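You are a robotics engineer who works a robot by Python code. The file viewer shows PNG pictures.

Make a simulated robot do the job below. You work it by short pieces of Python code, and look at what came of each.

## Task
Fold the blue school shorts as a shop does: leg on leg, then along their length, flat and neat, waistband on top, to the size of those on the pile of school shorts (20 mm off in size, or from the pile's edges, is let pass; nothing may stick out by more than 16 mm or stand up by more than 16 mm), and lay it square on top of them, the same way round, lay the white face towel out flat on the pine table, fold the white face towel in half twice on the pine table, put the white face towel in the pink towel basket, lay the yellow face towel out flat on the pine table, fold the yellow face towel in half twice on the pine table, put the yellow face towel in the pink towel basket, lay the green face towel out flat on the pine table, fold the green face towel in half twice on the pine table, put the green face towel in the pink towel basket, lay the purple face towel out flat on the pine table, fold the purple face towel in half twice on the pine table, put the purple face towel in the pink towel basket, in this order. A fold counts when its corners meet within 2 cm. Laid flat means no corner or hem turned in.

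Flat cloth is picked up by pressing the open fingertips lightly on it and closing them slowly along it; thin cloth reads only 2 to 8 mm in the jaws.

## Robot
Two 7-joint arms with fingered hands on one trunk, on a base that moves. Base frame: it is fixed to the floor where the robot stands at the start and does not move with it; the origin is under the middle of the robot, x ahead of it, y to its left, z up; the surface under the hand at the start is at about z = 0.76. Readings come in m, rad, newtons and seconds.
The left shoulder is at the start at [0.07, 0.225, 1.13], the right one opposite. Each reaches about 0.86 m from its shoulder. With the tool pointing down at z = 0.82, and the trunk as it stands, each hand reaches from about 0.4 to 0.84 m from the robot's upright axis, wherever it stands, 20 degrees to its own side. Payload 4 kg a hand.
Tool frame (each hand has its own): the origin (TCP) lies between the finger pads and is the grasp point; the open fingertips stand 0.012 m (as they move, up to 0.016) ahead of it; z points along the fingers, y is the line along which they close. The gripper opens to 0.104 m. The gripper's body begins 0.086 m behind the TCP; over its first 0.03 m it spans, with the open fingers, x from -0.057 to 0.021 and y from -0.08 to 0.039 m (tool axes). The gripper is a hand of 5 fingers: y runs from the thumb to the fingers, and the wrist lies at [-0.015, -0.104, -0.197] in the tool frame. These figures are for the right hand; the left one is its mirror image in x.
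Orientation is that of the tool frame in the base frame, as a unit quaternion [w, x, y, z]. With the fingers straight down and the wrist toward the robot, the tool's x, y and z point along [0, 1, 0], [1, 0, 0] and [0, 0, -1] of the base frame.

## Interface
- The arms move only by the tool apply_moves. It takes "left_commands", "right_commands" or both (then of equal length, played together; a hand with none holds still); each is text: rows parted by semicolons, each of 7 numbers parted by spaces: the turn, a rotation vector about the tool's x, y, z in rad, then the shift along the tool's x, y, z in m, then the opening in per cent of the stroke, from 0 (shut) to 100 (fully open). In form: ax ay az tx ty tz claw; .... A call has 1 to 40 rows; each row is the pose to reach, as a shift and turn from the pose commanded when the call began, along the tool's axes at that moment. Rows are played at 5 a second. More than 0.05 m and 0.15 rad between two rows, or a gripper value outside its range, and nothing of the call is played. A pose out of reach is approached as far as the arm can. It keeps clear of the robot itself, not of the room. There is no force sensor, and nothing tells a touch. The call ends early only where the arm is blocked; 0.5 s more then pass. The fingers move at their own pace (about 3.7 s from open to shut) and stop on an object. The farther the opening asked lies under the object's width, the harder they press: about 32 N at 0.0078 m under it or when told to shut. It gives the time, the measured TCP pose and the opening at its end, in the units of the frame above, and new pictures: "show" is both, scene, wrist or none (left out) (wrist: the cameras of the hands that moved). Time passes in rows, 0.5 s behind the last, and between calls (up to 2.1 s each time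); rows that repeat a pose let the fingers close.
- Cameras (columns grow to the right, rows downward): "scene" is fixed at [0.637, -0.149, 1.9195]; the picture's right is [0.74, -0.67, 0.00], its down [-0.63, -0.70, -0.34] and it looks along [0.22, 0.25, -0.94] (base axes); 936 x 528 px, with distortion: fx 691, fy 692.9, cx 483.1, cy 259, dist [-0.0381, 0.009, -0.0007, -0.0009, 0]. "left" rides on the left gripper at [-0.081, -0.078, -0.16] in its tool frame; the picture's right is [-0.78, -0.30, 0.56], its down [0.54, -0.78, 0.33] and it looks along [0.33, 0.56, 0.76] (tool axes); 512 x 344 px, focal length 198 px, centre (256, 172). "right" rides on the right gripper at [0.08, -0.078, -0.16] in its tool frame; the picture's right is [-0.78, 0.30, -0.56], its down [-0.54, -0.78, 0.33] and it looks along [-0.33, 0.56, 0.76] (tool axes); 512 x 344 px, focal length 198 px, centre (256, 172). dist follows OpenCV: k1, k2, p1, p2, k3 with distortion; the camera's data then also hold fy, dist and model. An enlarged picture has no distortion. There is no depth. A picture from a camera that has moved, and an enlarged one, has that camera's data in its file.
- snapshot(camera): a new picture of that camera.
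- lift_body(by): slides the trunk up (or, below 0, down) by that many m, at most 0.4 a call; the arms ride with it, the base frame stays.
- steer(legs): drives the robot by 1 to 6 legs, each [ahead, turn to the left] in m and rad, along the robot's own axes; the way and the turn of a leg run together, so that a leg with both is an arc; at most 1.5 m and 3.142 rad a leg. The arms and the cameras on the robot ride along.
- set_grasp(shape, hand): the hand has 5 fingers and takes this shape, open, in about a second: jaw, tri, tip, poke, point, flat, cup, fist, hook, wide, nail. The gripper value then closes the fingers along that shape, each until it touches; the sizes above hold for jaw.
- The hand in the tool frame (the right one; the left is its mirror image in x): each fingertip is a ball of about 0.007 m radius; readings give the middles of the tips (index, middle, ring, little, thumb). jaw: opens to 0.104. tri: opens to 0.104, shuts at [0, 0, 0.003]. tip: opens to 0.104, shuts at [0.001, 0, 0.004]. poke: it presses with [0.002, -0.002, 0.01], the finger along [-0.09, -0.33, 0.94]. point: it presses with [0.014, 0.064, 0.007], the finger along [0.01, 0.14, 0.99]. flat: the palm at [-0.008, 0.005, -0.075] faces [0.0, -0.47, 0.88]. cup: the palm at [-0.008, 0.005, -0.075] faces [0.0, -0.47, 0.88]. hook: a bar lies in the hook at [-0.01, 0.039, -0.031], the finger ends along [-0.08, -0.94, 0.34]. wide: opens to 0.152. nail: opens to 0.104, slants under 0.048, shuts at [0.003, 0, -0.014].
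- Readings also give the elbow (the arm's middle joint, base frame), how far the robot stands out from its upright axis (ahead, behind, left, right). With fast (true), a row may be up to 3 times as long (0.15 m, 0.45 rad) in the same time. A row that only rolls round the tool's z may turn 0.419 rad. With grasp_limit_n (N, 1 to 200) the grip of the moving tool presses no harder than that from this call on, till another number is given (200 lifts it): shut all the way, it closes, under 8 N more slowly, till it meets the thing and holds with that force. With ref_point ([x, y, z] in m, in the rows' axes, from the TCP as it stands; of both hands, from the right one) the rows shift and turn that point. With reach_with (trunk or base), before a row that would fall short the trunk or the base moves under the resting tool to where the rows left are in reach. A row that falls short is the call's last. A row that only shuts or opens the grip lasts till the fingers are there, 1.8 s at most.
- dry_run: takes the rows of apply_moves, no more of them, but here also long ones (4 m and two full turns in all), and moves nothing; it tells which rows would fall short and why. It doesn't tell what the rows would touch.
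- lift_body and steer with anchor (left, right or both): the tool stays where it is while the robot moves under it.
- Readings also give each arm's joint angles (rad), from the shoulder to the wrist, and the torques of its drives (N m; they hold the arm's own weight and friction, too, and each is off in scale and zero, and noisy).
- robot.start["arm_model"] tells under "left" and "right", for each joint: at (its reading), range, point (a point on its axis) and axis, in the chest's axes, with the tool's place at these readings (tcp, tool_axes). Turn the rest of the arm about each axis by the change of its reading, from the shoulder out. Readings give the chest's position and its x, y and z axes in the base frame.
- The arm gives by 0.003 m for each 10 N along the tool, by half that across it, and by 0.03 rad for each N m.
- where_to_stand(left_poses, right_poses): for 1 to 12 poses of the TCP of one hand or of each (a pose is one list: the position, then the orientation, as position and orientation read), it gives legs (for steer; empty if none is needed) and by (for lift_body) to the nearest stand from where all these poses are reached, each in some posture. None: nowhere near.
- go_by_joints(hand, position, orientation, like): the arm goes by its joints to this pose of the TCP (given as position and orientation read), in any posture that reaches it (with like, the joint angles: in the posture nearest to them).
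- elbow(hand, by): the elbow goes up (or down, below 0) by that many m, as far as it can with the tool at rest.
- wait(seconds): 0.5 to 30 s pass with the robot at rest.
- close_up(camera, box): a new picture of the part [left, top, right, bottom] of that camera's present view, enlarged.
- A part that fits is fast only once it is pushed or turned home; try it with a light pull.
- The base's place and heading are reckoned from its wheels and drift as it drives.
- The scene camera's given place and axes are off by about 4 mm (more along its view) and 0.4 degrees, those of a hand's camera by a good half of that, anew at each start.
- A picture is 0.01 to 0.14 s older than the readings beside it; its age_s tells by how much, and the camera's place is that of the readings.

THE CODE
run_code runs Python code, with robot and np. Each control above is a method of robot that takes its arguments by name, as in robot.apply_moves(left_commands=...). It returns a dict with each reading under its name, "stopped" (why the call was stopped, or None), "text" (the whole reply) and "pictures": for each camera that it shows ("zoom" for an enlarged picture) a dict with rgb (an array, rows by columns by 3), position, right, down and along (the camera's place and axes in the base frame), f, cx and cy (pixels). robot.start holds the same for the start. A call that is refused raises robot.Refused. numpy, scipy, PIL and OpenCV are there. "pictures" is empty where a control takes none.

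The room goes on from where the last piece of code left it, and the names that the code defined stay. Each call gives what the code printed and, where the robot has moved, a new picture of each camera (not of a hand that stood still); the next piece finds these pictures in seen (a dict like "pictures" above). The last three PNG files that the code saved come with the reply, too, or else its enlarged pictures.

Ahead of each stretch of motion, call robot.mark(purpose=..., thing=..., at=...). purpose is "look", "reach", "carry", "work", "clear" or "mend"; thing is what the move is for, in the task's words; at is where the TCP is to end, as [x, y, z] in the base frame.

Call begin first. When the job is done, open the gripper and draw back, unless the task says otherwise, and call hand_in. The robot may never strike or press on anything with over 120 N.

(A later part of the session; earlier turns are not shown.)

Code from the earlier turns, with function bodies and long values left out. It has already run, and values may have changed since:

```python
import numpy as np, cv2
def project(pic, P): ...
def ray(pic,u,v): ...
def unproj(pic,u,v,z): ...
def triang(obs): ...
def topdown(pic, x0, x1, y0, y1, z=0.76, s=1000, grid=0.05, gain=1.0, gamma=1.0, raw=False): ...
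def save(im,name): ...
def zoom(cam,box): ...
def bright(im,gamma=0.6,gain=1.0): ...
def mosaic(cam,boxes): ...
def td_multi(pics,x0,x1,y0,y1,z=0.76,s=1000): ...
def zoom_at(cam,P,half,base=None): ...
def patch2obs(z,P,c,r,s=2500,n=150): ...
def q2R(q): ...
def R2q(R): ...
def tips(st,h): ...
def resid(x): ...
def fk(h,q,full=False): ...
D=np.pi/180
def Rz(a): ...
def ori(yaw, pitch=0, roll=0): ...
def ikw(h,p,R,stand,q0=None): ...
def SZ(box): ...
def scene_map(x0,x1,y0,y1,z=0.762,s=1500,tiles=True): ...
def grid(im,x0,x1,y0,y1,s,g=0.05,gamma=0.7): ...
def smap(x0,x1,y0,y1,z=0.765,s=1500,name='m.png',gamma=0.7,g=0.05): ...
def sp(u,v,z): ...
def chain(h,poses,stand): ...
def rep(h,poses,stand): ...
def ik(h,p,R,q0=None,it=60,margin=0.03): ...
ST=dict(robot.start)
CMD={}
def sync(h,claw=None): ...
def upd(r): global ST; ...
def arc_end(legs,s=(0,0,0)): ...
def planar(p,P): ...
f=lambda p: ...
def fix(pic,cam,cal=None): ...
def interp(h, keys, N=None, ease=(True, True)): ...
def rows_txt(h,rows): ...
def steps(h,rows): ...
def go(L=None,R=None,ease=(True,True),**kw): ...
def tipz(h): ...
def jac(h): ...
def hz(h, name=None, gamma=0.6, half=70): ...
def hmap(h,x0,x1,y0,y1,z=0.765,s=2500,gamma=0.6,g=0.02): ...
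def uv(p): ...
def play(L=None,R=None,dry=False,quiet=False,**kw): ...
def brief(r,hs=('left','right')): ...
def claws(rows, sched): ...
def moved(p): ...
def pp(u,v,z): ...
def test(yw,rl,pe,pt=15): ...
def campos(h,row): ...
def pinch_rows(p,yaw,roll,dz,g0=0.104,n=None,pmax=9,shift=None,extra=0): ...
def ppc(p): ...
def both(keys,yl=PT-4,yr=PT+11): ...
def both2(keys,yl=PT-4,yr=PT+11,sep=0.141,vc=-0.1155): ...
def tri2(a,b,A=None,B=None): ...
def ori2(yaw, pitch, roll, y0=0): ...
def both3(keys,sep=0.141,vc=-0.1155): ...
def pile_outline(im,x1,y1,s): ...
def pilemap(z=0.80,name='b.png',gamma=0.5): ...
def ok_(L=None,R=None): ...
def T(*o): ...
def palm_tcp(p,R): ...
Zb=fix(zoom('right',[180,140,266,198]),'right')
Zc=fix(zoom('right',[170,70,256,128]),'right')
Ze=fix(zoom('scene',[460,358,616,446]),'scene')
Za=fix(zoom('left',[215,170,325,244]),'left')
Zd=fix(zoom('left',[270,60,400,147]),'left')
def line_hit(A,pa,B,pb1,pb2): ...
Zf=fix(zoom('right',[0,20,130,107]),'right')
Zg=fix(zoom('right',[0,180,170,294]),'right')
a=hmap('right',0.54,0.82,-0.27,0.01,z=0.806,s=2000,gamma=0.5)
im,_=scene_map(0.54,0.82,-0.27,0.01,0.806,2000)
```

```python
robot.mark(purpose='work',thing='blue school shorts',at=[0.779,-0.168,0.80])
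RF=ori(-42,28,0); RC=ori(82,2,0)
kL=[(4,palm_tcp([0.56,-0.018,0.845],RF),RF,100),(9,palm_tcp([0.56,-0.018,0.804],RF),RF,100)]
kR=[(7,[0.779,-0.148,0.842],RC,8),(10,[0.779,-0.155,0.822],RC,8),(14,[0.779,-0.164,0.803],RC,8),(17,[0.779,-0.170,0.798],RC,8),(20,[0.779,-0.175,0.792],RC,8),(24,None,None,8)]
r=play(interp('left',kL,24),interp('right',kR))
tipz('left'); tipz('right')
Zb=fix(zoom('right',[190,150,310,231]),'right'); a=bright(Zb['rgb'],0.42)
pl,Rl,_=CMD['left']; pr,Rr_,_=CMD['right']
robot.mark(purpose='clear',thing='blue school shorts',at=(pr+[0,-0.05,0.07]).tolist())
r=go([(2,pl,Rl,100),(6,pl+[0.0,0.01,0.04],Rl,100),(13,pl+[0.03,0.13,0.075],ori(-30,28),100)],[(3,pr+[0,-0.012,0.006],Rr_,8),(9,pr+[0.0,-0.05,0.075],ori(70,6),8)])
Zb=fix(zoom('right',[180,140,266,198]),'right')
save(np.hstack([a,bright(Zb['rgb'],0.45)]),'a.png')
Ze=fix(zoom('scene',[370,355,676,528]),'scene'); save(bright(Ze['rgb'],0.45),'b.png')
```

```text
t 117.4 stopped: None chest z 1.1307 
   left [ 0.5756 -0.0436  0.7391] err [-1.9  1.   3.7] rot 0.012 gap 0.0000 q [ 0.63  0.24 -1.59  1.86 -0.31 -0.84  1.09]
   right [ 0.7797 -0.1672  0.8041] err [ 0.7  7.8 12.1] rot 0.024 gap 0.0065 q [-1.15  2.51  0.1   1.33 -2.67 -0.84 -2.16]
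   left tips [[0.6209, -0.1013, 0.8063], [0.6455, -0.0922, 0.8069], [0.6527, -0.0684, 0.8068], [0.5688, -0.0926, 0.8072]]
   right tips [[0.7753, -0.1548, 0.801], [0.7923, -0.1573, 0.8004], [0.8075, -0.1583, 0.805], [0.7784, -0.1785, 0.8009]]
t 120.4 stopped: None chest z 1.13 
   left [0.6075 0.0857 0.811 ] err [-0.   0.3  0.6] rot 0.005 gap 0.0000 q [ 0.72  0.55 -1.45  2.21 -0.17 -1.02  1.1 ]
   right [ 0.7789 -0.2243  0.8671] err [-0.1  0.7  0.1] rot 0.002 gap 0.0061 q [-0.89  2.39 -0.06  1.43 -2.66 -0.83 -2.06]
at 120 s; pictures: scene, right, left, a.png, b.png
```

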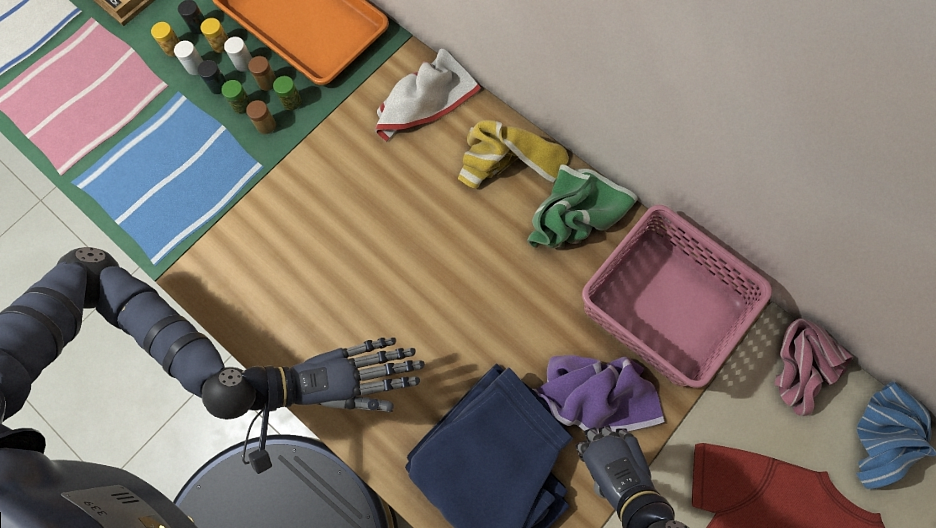

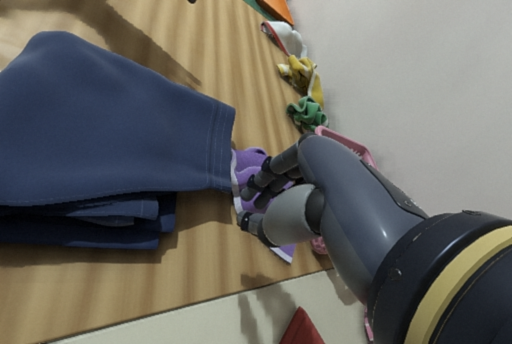

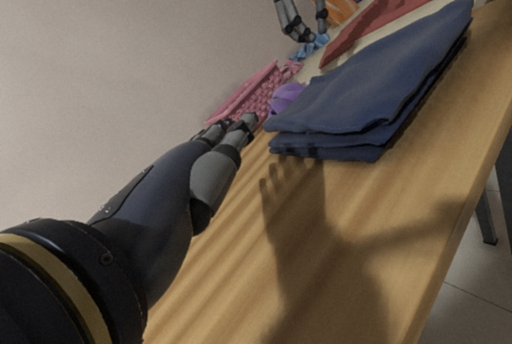

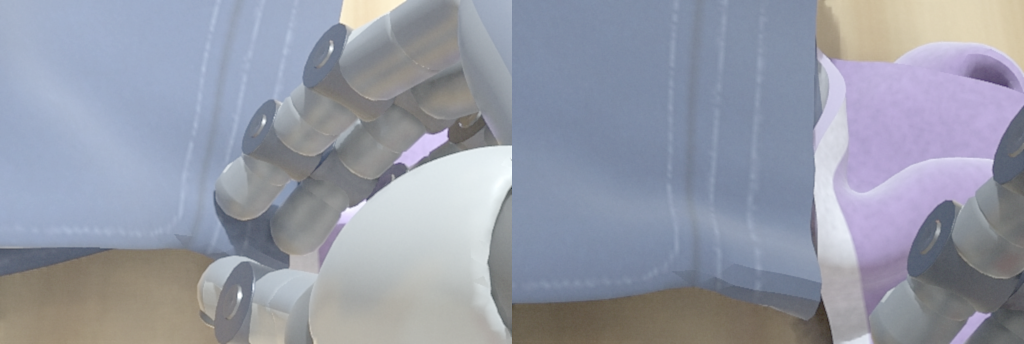

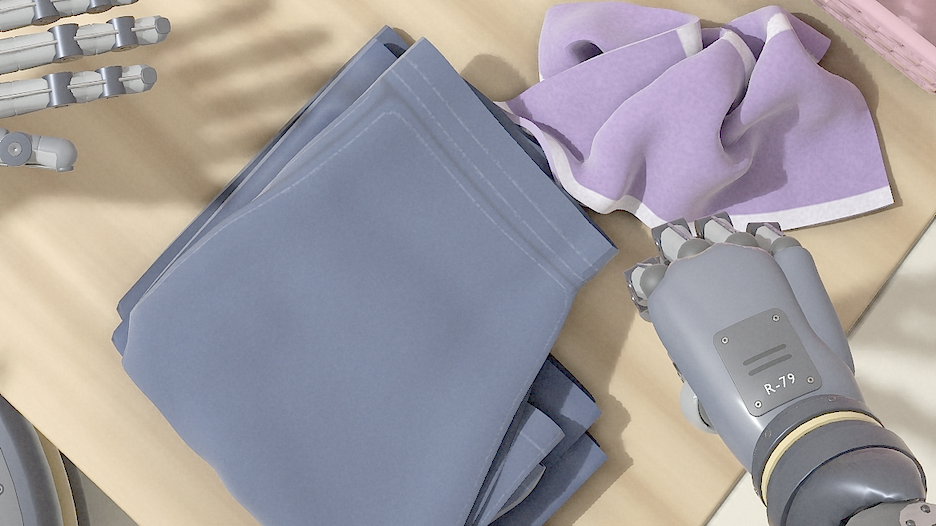

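```python
pilemap(0.80,'c.png')
Za=fix(zoom('left',[255,60,425,174]),'left'); Zd=fix(zoom('left',[342,0,512,114]),'left')
save(np.hstack([bright(Za['rgb'],0.38),bright(Zd['rgb'],0.38)]),'a.png')
```

```text
at 120 s; pictures: c.png, a.png
```

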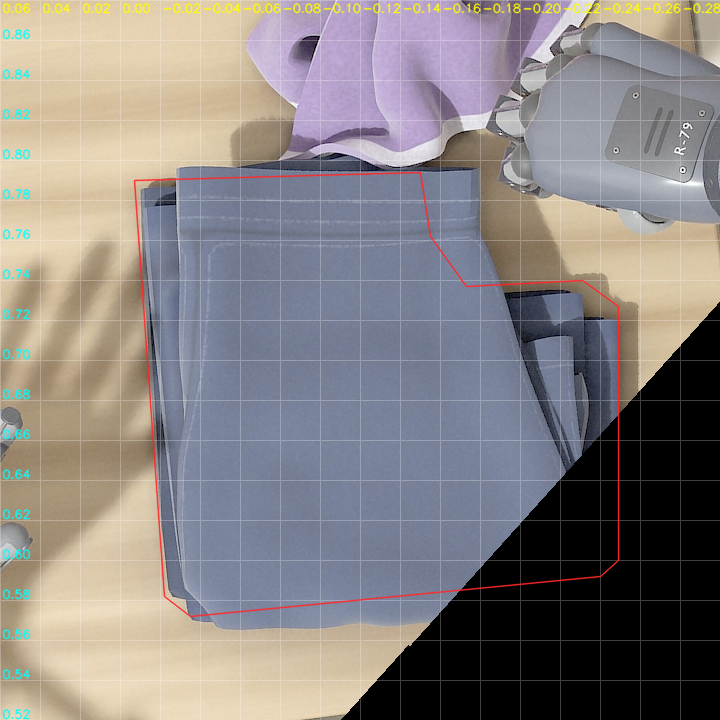

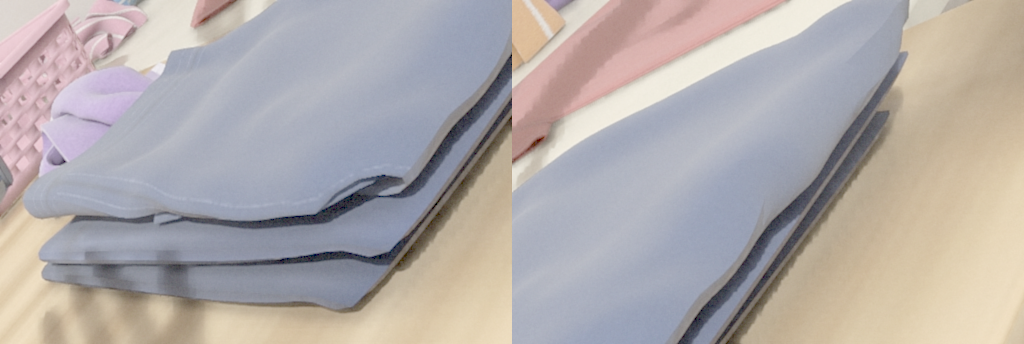

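```python
robot.mark(purpose='mend',thing='blue school shorts',at=[0.71,0.02,0.752])
RF=ori(-52,21,0); ring=np.array([0.0319,0.0915,-0.0174])
def ring_tcp(p): return np.array(p)-RF@ring
kL=[(11,ring_tcp([0.765,-0.075,0.835]),RF,100),(15,ring_tcp([0.765,-0.08,0.7995]),RF,100)]
r=go(kL,None); tipz('left')
r=go([(5,ring_tcp([0.763,-0.064,0.7995]),RF,100)],None); tipz('left')
pilemap(0.80,'c.png')
```

```text
t 123.8 stopped: None chest z 1.1305 
   left [ 0.6901 -0.0374  0.7502] err [-1.  -0.2 -0.3] rot 0.007 gap 0.0000 q [ 1.03  0.17 -1.64  1.54  0.39 -0.52  0.78]
   left tips [[0.7309, -0.1093, 0.8077], [0.7558, -0.1041, 0.8057], [0.7673, -0.0828, 0.8075], [0.6807, -0.0915, 0.814]]
t 125.2 stopped: None chest z 1.1305 
   left [ 0.6882 -0.0212  0.75  ] err [-0.9  0.  -0.5] rot 0.007 gap 0.0000 q [ 1.03  0.22 -1.64  1.57  0.39 -0.51  0.78]
   left tips [[0.729, -0.0931, 0.8075], [0.7539, -0.0879, 0.8055], [0.7654, -0.0666, 0.8073], [0.6788, -0.0753, 0.8138]]
at 125 s; pictures: scene, left, c.png
```

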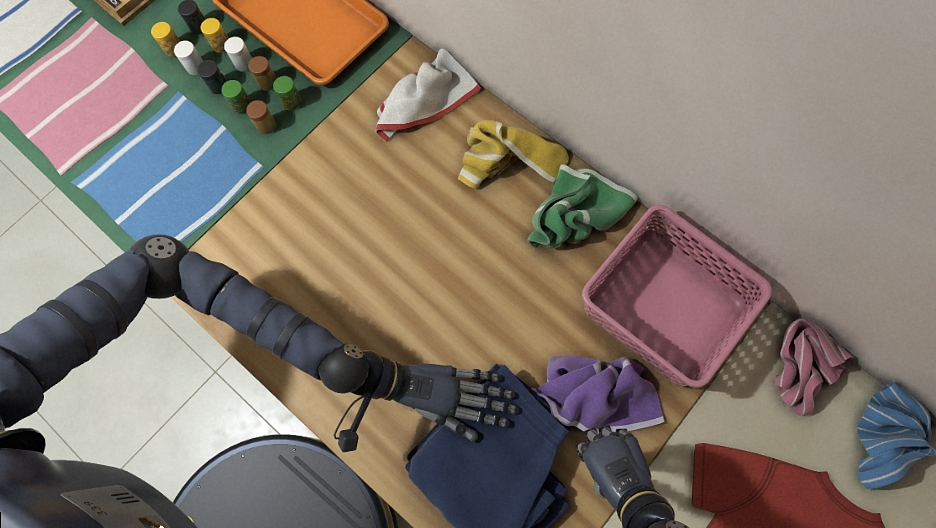

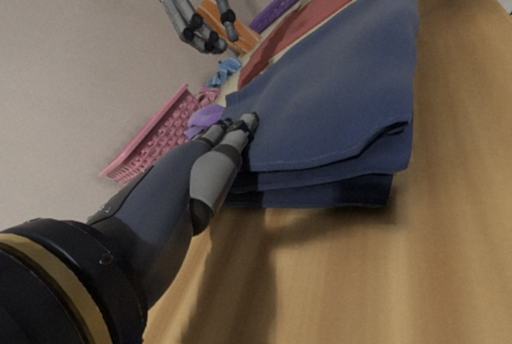

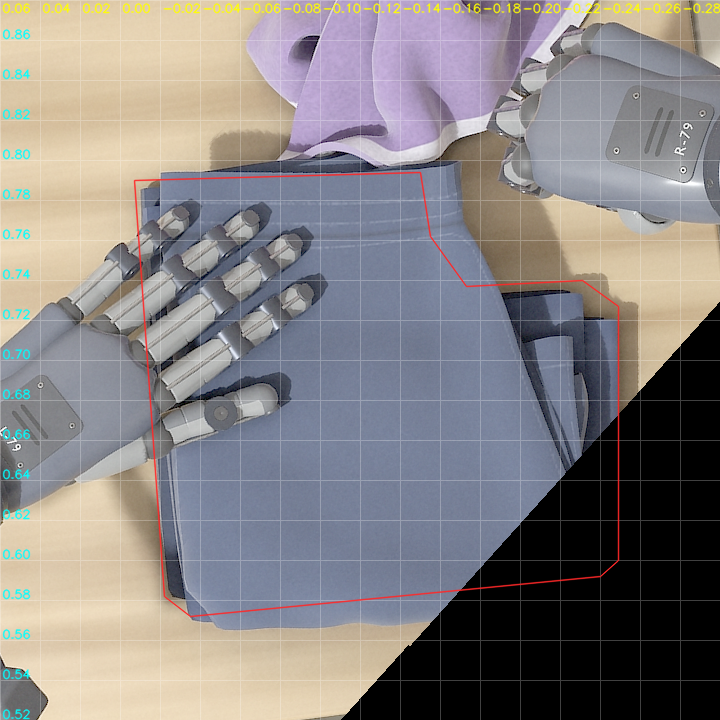

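```python
r=go([(2,ring_tcp([0.763,-0.063,0.7965]),RF,100),(6,ring_tcp([0.761,-0.050,0.7965]),RF,100),(7,None,None,100),(10,ring_tcp([0.761,-0.048,0.83]),RF,100),(17,ring_tcp([0.75,0.075,0.87]),ori(-40,24),100)],None)
pilemap(0.80,'c.png')
Za=fix(zoom('left',[255,60,425,174]),'left'); Zd=fix(zoom('left',[330,40,512,162]),'left')
save(np.hstack([bright(Za['rgb'],0.38),bright(Zd['rgb'],0.38)]),'a.png')
```

```text
t 129.0 stopped: None chest z 1.1303 
   left [0.6764 0.1177 0.8205] err [ 0.3 -0.1 -0.5] rot 0.008 gap 0.0000 q [ 1.02  0.64 -1.51  2.01  0.3  -0.67  0.91]
at 129 s; pictures: scene, left, c.png, a.png
```

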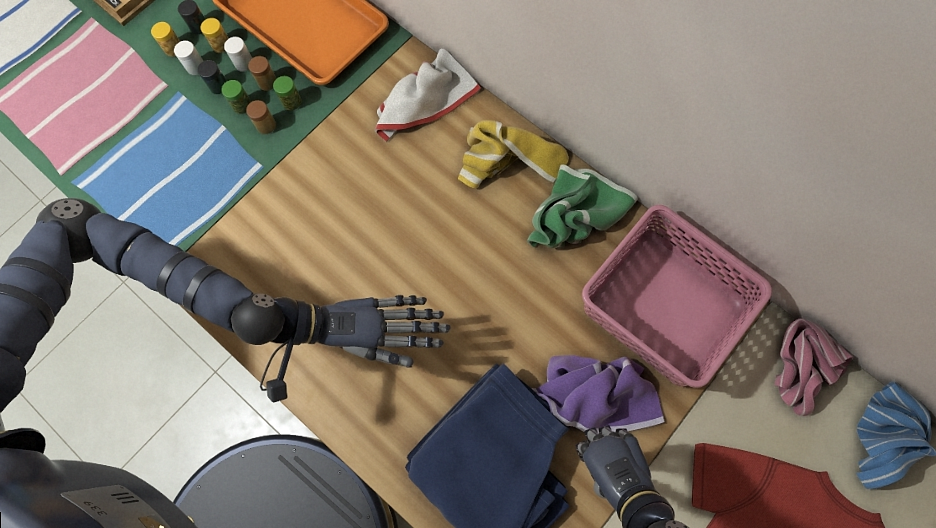

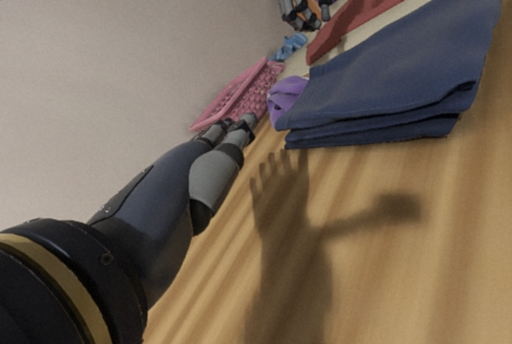

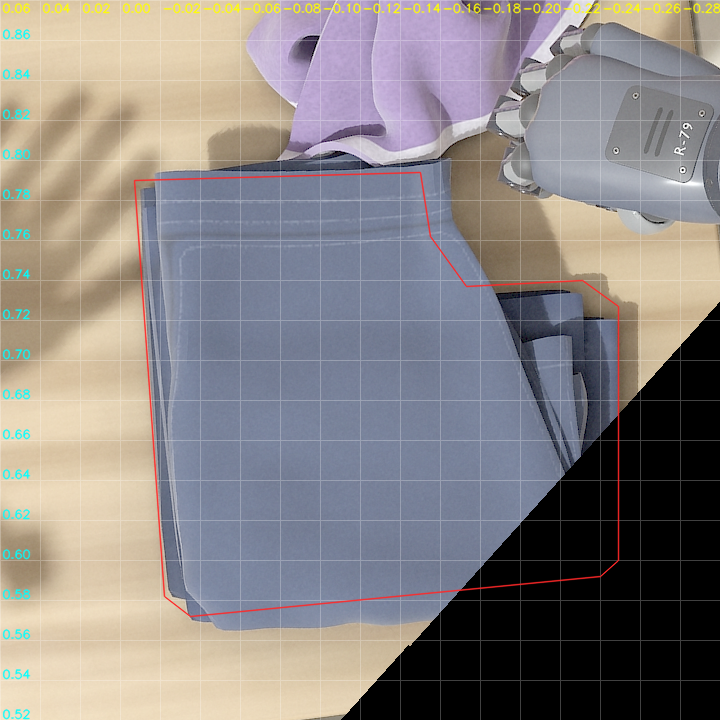

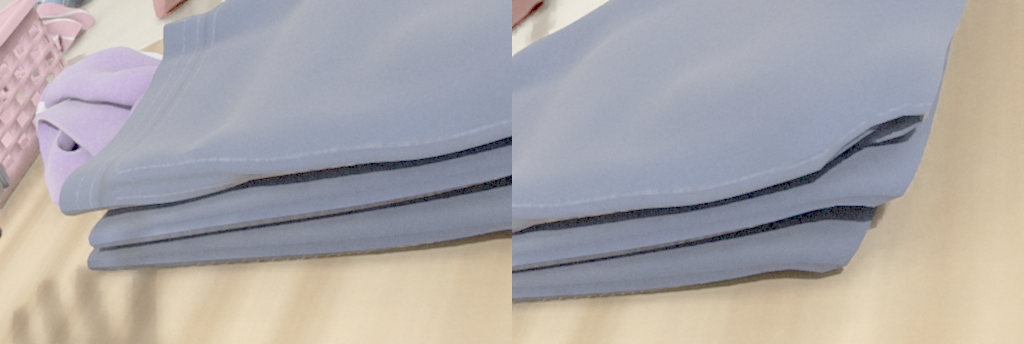

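```python
print(ST['right_elbow'],ST['left_fingertips'])
TL_=np.array(ST['left_fingertips']); little=TL_[3]
for yaw in (-90,-80):
    RF=ori(yaw,29,0)
    f=lambda p: np.array(p)-RF@little
    kL=[(10,f([0.60,0.0,0.87]),ori(-65,27),100),(18,f([0.545,-0.18,0.85]),RF,100),(22,f([0.548,-0.185,0.798]),RF,100),(27,f([0.573,-0.185,0.798]),RF,100)]
    print(yaw,ok_(interp('left',kL),None),f([0.573,-0.185,0.798]))
for name,Rm in (('a',ori(10,-8,0)),('b',ori(20,0,0))):
    kR=[(14,[0.76,-0.10,0.87],Rm,80),(19,[0.765,-0.085,0.81],Rm,80),(23,[0.745,-0.085,0.81],Rm,80)]
    print(name,ok_(None,interp('right',kR)))
```

```text
[0.526, -0.326, 1.266] [[-0.0118, 0.0969, -0.0247], [0.0111, 0.1066, -0.019], [0.0332, 0.0981, -0.0242], [0.0544, 0.0755, -0.0367], [-0.0396, 0.057, -0.0465]]
-90 ok [ 0.5186 -0.1368  0.7293]
-80 ok [ 0.511  -0.1469  0.7293]
a right hand would fall short: row 10.. (row 10: joint 2, 5 at its end (1 is at the shoulder); short by 0.014 m and 0.105 rad; another posture of the ar
b ok
at 129 s; pictures: scene
```

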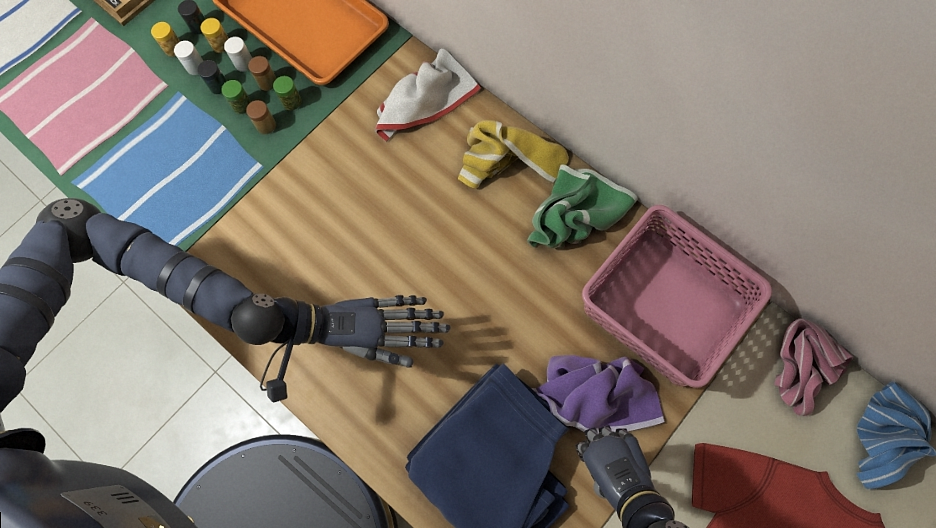

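```python
robot.mark(purpose='work',thing='blue school shorts',at=[0.5186,-0.12,0.729])
r=upd(robot.elbow(hand='right',by=-0.24)); print(r['right_elbow'],r['right_joint angles'],r['right_position'])
RF=ori(-90,29,0); f=lambda p: np.array(p)-RF@little
RC=ori(8,-8,0)
kL=[(9,f([0.60,0.0,0.87]),ori(-65,27),100),(17,f([0.547,-0.16,0.85]),RF,100),(22,f([0.552,-0.168,0.798]),RF,100)]
kR=[(17,[0.765,-0.095,0.86],RC,70),(22,[0.77,-0.09,0.84],RC,70)]
r=play(interp('left',kL),claws(interp('right',kR),{0:70})); tipz('right'); print(tips(ST,'left'))
pilemap(0.80,'c.png')
save(hmap('right',0.70,0.86,-0.22,0.02,z=0.795,s=2500,gamma=0.5),'a.png')
```

```text
[0.519, -0.338, 1.26] [-0.888, 2.34, 0.005, 1.429, -2.765, -0.81, -1.991] [0.7788, -0.2249, 0.8667]
DRY: right hand would fall short: row 11, 12, 13, 14, 15, 16 (row 11: joint 2 at its end (1 is at the shoulder); short by 0.007 m and 0.07 rad; another posture of the arm reaches the last pose; with reach_with the robot looks for a place from which the rows are in reach)
Traceback (most recent call last):
  File "code69", line 8, in <module>
    r=play(interp('left',kL),claws(interp('right',kR),{0:70})); tipz('right'); print(tips(ST,'left'))
  File "code29", line 20, in play
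    if not ok: raise RuntimeError('not in reach; nothing moved')
               ^^^^^^^^^^^^^^^^^^^^^^^^^^^^^^^^^^^^^^^^^^^^^^^^^
RuntimeError: not in reach; nothing moved
at 130 s; pictures: scene
```

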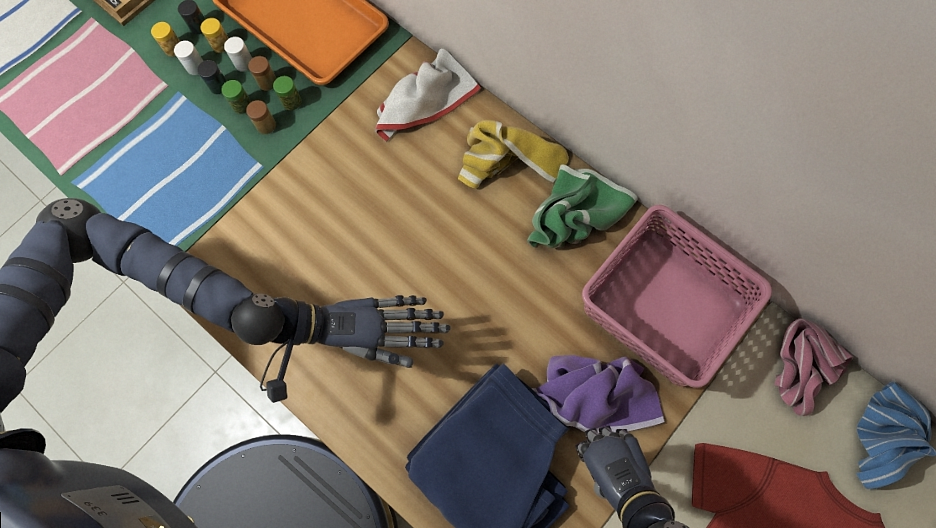

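```python
sync('right')
def stand_now(): 
    c=ST['chest position']; a=ST['chest axes'][0]; return (c[0],c[1],np.degrees(np.arctan2(a[1],a[0])),c[2])
def fkw(h,q):
    x,y,hd,z=stand_now(); t,Rt,P,A=fk(h,q,True); Rb=Rz(hd*D); return Rb@t+[x,y,z],Rb@Rt,P@Rb.T+[x,y,z]
qa,e,P=ikw('right',[0.76,-0.22,1.0],ori(60,10),stand_now(),ST['right_joint angles']); print(qa,e,P[3])
for seed in ([1.3,0.6,-1.2,1.7,0.8,-1.2,1.0],[1.3,0.6,-1.2,1.7,-2.2,1.2,-2.0]):
    qb,e,P=ikw('right',[0.76,-0.14,0.98],ori(15,0),stand_now(),seed); print(qb,e,P[3])
    print(np.array([fkw('right',qa+(qb-qa)*s)[0] for s in np.linspace(0,1,9)]).T.round(2))
print(ok_(None,interp('right',[(8,[0.76,-0.22,1.0],ori(60,10),70)])))
```

```text
[-0.4369  2.4612 -0.2651  1.6455 -2.6346 -0.8174 -1.84  ] 6.944060747373668e-06 [ 0.449  -0.3245  1.3514]
[ 1.3171  1.2111 -1.1164  2.0144  1.1794 -1.2965  0.6881] 3.558622169251144e-05 [ 0.4695 -0.4133  1.1052]
[[ 0.76  0.78  0.79  0.78  0.77  0.78  0.8   0.81  0.76]
 [-0.22 -0.21 -0.27 -0.38 -0.49 -0.53 -0.46 -0.31 -0.14]
 [ 1.    1.11  1.23  1.3   1.26  1.16  1.04  0.98  0.98]]
[ 1.4177  1.2259 -1.2366  2.0148 -1.9434  1.2599 -2.4381] 1.2898500407003128e-06 [ 0.4677 -0.4152  1.1168]
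[[ 0.76  0.79  0.8   0.8   0.8   0.8   0.8   0.79  0.76]
 [-0.22 -0.29 -0.35 -0.39 -0.38 -0.34 -0.28 -0.2  -0.14]
 [ 1.    1.03  1.04  1.03  1.    0.97  0.95  0.96  0.98]]
ok
at 130 s; pictures: scene
```

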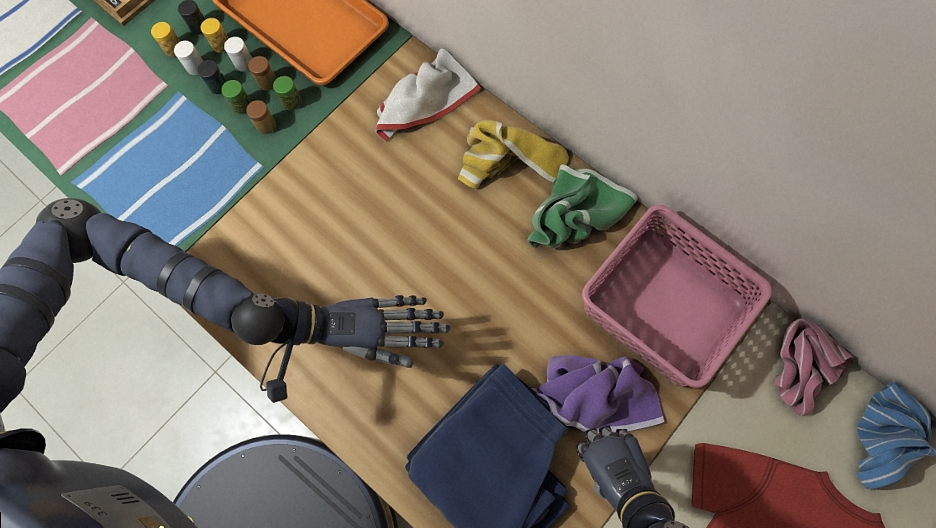

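```python
robot.mark(purpose='reach',thing='blue school shorts',at=[0.76,-0.14,0.98])
r=play(None,claws(interp('right',[(7,[0.76,-0.22,0.98],ori(60,10),70)]),{0:70}))
r=upd(robot.go_by_joints(hand='right',position=[0.76,-0.14,0.98],orientation=R2q(ori(15,0)),like=[1.317,1.211,-1.116,2.014,1.179,-1.297,0.688]))
sync('right'); brief(r,['right'])
```

```text
t 131.4 stopped: None chest z 1.1303 
   right [ 0.7605 -0.2198  0.98  ] err [0.5 0.2 0. ] rot 0.004 gap 0.0714 q [-0.46  2.4  -0.23  1.66 -2.68 -0.77 -1.84]
t 136.8 stopped: None chest z 1.1277 
   right [ 0.76   -0.1404  0.98  ] err [0. 0. 0.] rot 0.000 gap 0.0714 q [ 1.28  1.21 -1.06  2.01  1.18 -1.32  0.67]
at 137 s; pictures: scene, right
```

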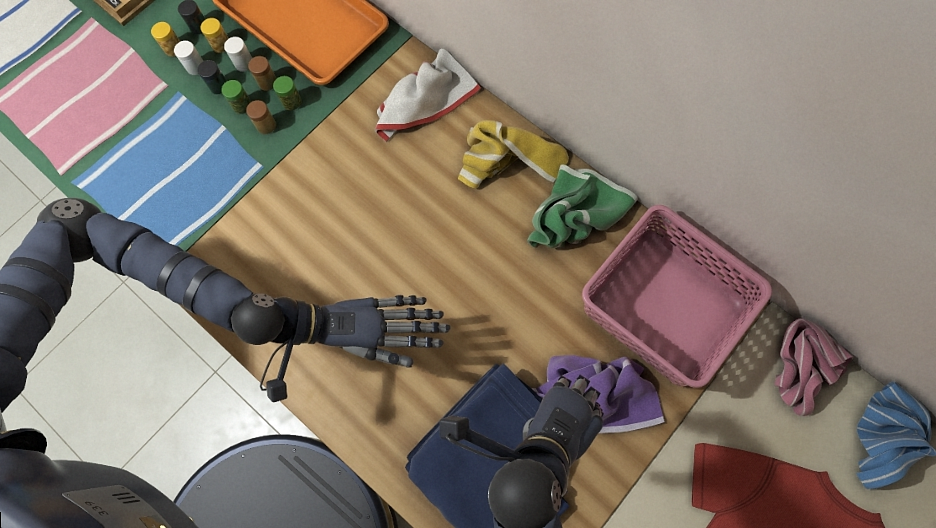

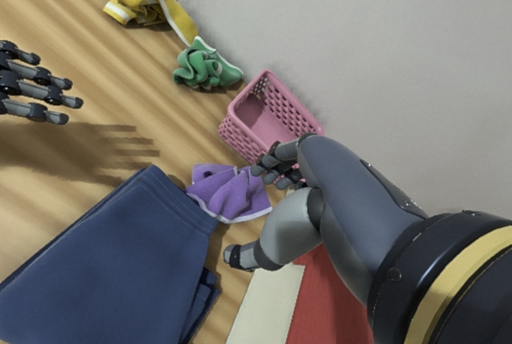

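```python
robot.mark(purpose='work',thing='blue school shorts',at=[0.5186,-0.12,0.729])
kL=[(9,f([0.60,0.0,0.87]),ori(-65,27),100),(17,f([0.547,-0.16,0.85]),RF,100),(22,f([0.552,-0.168,0.798]),RF,100)]
kR=[(8,[0.76,-0.135,0.96],ori(13,-2),70),(22,[0.77,-0.09,0.84],RC,70)]
r=play(interp('left',kL),interp('right',kR)); tipz('right'); print(tips(ST,'left'))
pilemap(0.80,'c.png')
save(hmap('right',0.70,0.86,-0.22,0.02,z=0.795,s=2500,gamma=0.5),'a.png')
```

```text
t 141.7 stopped: None chest z 1.1304 
   left [ 0.4965 -0.1189  0.7295] err [-1.1  0.9  0.2] rot 0.007 gap 0.0000 q [ 1.09  0.05 -1.98  1.62  0.47 -0.07  0.58]
   right [ 0.7708 -0.0892  0.8398] err [ 0.8  0.8 -0.2] rot 0.008 gap 0.0714 q [ 1.1   0.98 -1.23  1.87  0.91 -1.27  0.92]
   right tips [[0.8114, -0.0772, 0.8299], [0.8139, -0.0943, 0.8303], [0.8175, -0.1088, 0.8332], [0.7261, -0.095, 0.843]]
[[ 0.4846 -0.1917  0.7981]
 [ 0.5075 -0.203   0.7977]
 [ 0.5296 -0.1932  0.798 ]
 [ 0.551  -0.1675  0.7979]
 [ 0.4571 -0.146   0.798 ]]
at 142 s; pictures: scene, right, left, c.png, a.png
```

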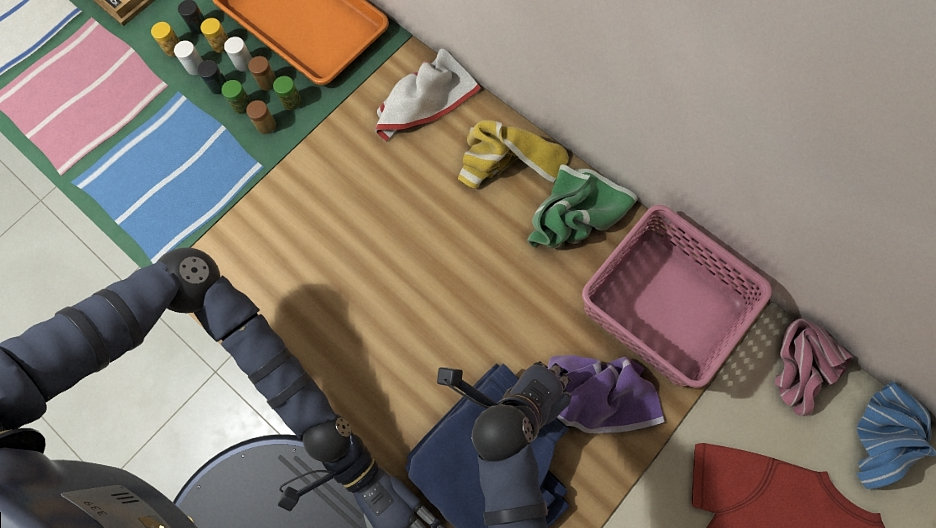

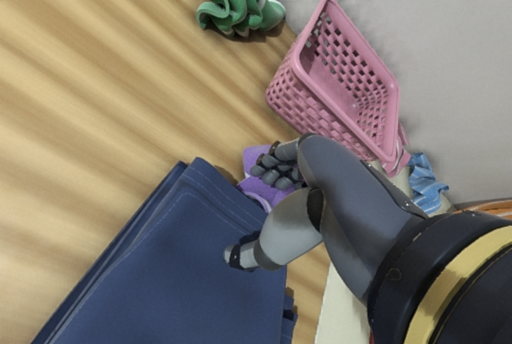

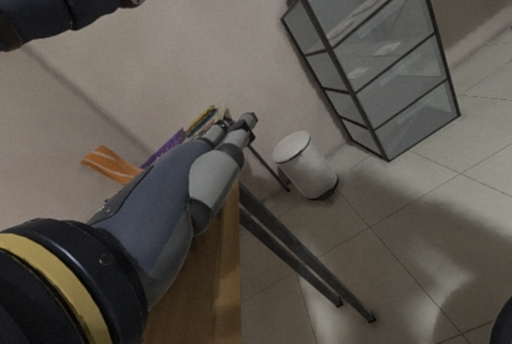

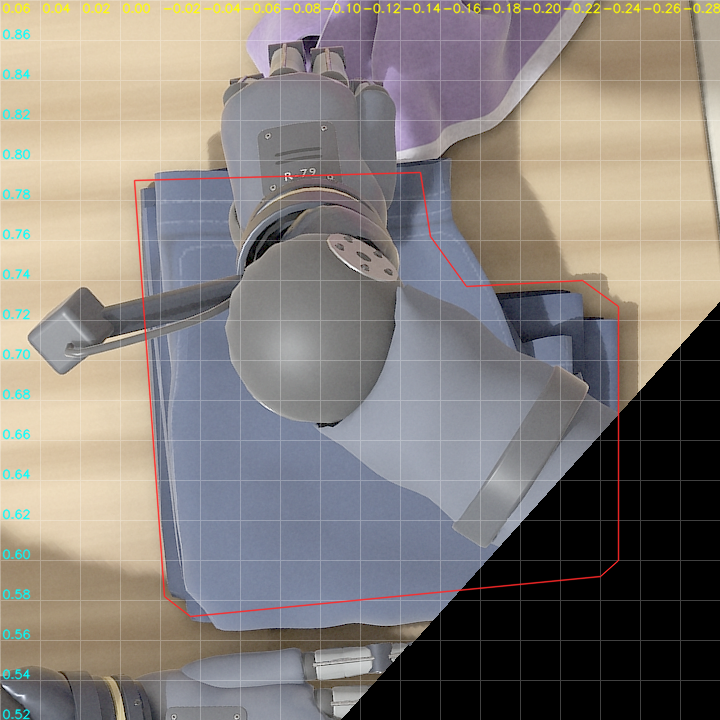

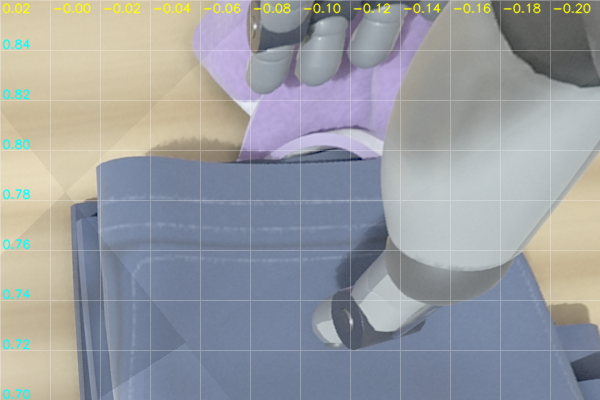

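```python
RF2=ori(-86.5,29,0); RC=ori(2,-12,0)
mid=np.array(ST['right_fingertips'][1]); g=lambda p: np.array(p)-RC@mid
kL=[(4,None,None,100),(11,np.array([0.575,-0.168,0.7985])-RF2@little,RF2,100),(17,None,None,100)]
kR=[(7,g([0.817,-0.088,0.798]),RC,70),(9,g([0.814,-0.088,0.797]),RC,70),(16,g([0.793,-0.089,0.797]),RC,70),(17,None,None,70)]
r=play(interp('left',kL),interp('right',kR)); tipz('right')
pilemap(0.80,'c.png')
save(np.hstack([hz('right',half=100,gamma=0.45),bright(zoom('right',[0,120,260,295])['rgb'],0.45)]),'a.png')
```

```text
t 145.3 stopped: None chest z 1.1304 
   left [ 0.5164 -0.1224  0.7297] err [-1.4  0.8 -0.1] rot 0.007 gap 0.0000 q [ 1.06  0.05 -1.94  1.6   0.46 -0.1   0.58]
   right [ 0.7515 -0.0787  0.8102] err [0.  0.7 0.5] rot 0.009 gap 0.0714 q [ 1.05  0.93 -1.24  1.87  0.88 -1.34  1.05]
   right tips [[0.7922, -0.0712, 0.7971], [0.7929, -0.0883, 0.7973], [0.7951, -0.1032, 0.8], [0.7068, -0.0797, 0.817]]
at 145 s; pictures: scene, right, left, c.png, a.png
```

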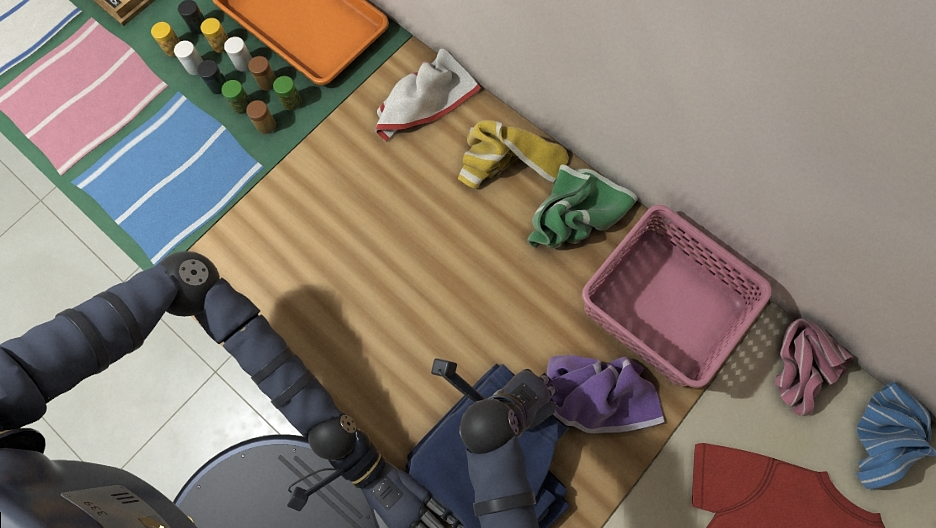

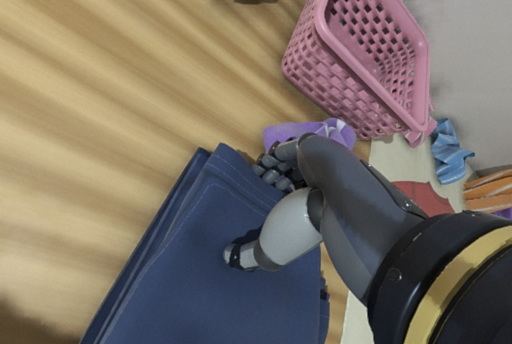

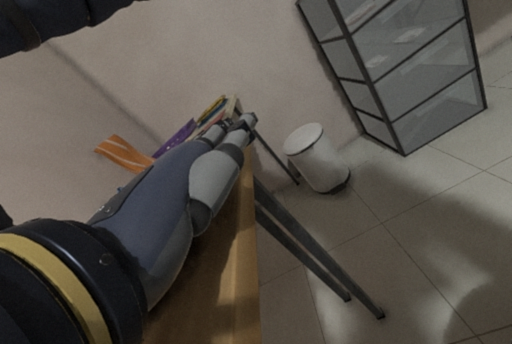

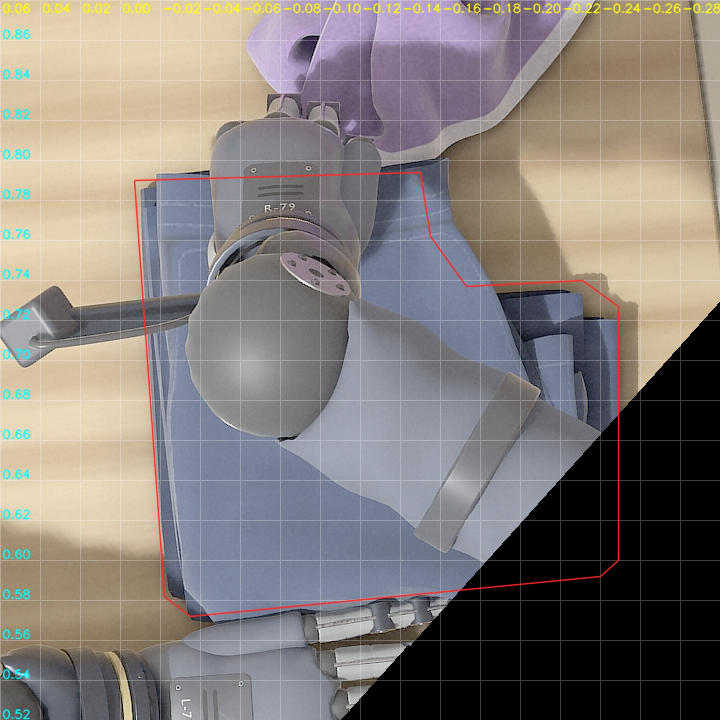

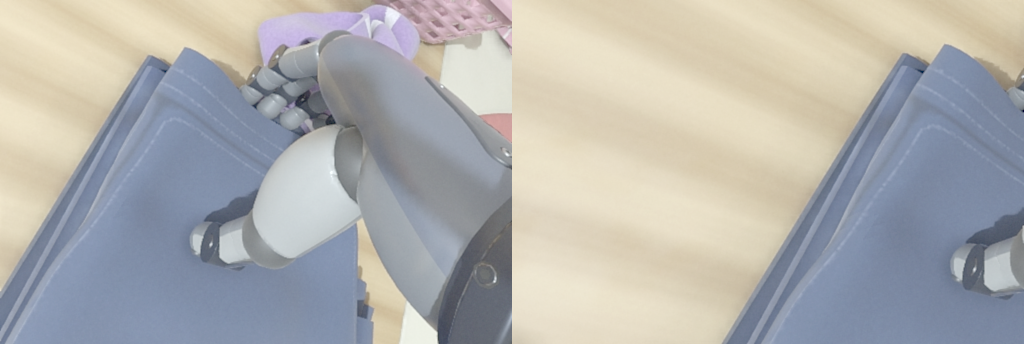

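```python
RC=ori(2,-15,0)
kR=[(2,g([0.798,-0.086,0.803]),RC,70),(5,g([0.816,-0.082,0.802]),RC,70),(8,g([0.817,-0.082,0.7865]),RC,70),(15,g([0.794,-0.083,0.7865]),RC,70),(16,None,None,70)]
r=play(None,interp('right',kR)); tipz('right')
pilemap(0.80,'c.png')
save(np.hstack([hz('right',half=100,gamma=0.45),bright(zoom('right',[190,120,330,214])['rgb'],0.45)]),'a.png')
```

```text
t 148.8 stopped: None chest z 1.13 
   right [ 0.7534 -0.0728  0.8014] err [0.2 0.6 0. ] rot 0.005 gap 0.0714 q [ 1.07  0.89 -1.26  1.81  0.92 -1.35  1.03]
   right tips [[0.7935, -0.0653, 0.7863], [0.7942, -0.0825, 0.7867], [0.7966, -0.0973, 0.7894], [0.7091, -0.0739, 0.8103]]
at 149 s; pictures: scene, right, c.png, a.png
```

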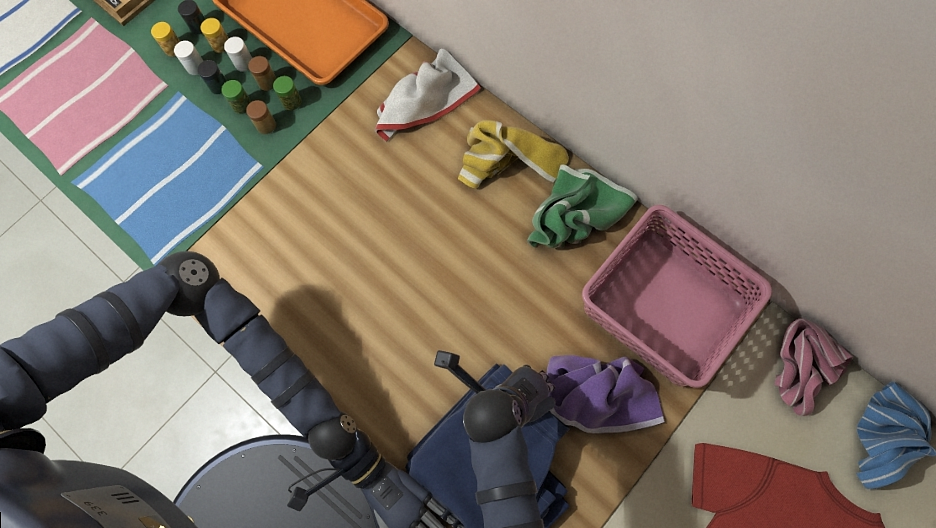

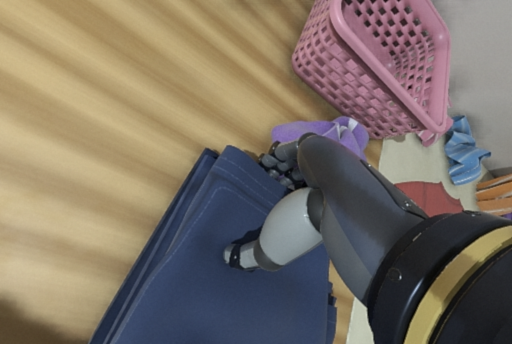

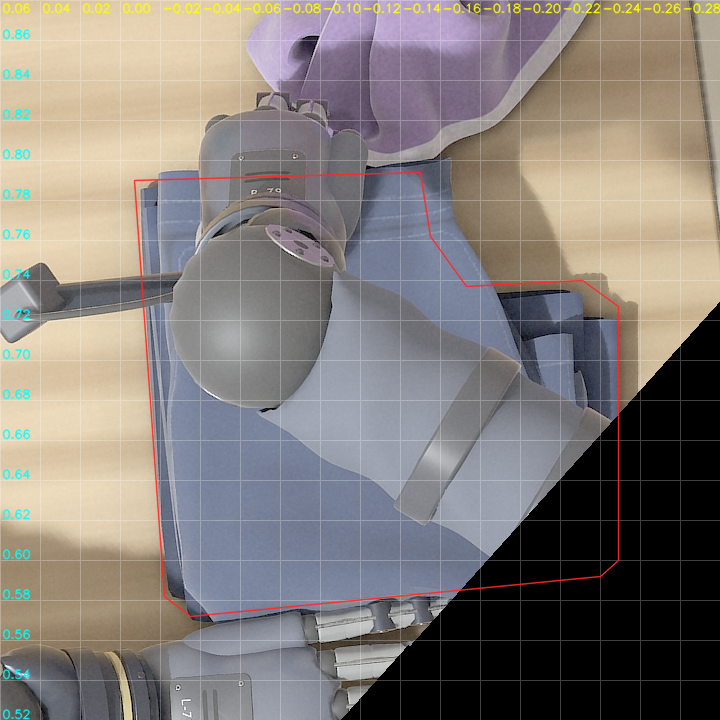

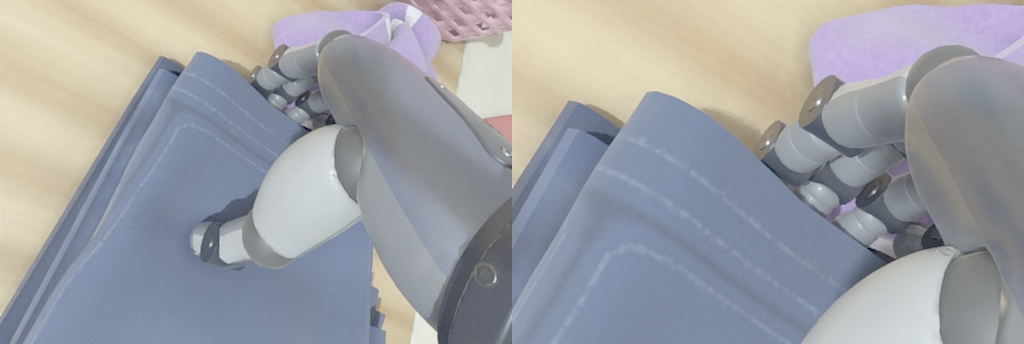

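```python
RC2=ori(10,-12,0)
kR=[(3,g([0.812,-0.082,0.788]),RC,70),(6,g([0.82,-0.075,0.825]),RC,70),(14,[0.835,-0.03,0.835],RC2,8),(18,[0.832,-0.027,0.793],RC2,8),(25,[0.806,-0.028,0.793],RC2,8),(26,None,None,8)]
r=play(None,claws(interp('right',kR),{0:70,4:8})); tipz('right')
pilemap(0.80,'c.png')
save(np.hstack([hz('right',half=100,gamma=0.45),bright(zoom('right',[170,160,310,254])['rgb'],0.45)]),'a.png')
```

```text
t 154.4 stopped: None chest z 1.1302 
   right [ 0.8065 -0.0278  0.7929] err [ 0.5  0.2 -0.1] rot 0.012 gap 0.0086 q [ 1.1   0.72 -1.26  1.58  0.91 -1.26  0.85]
   right tips [[0.8146, -0.0204, 0.7871], [0.8182, -0.0374, 0.7865], [0.8233, -0.0526, 0.7901], [0.7941, -0.0298, 0.7921]]
at 154 s; pictures: scene, right, c.png, a.png
```

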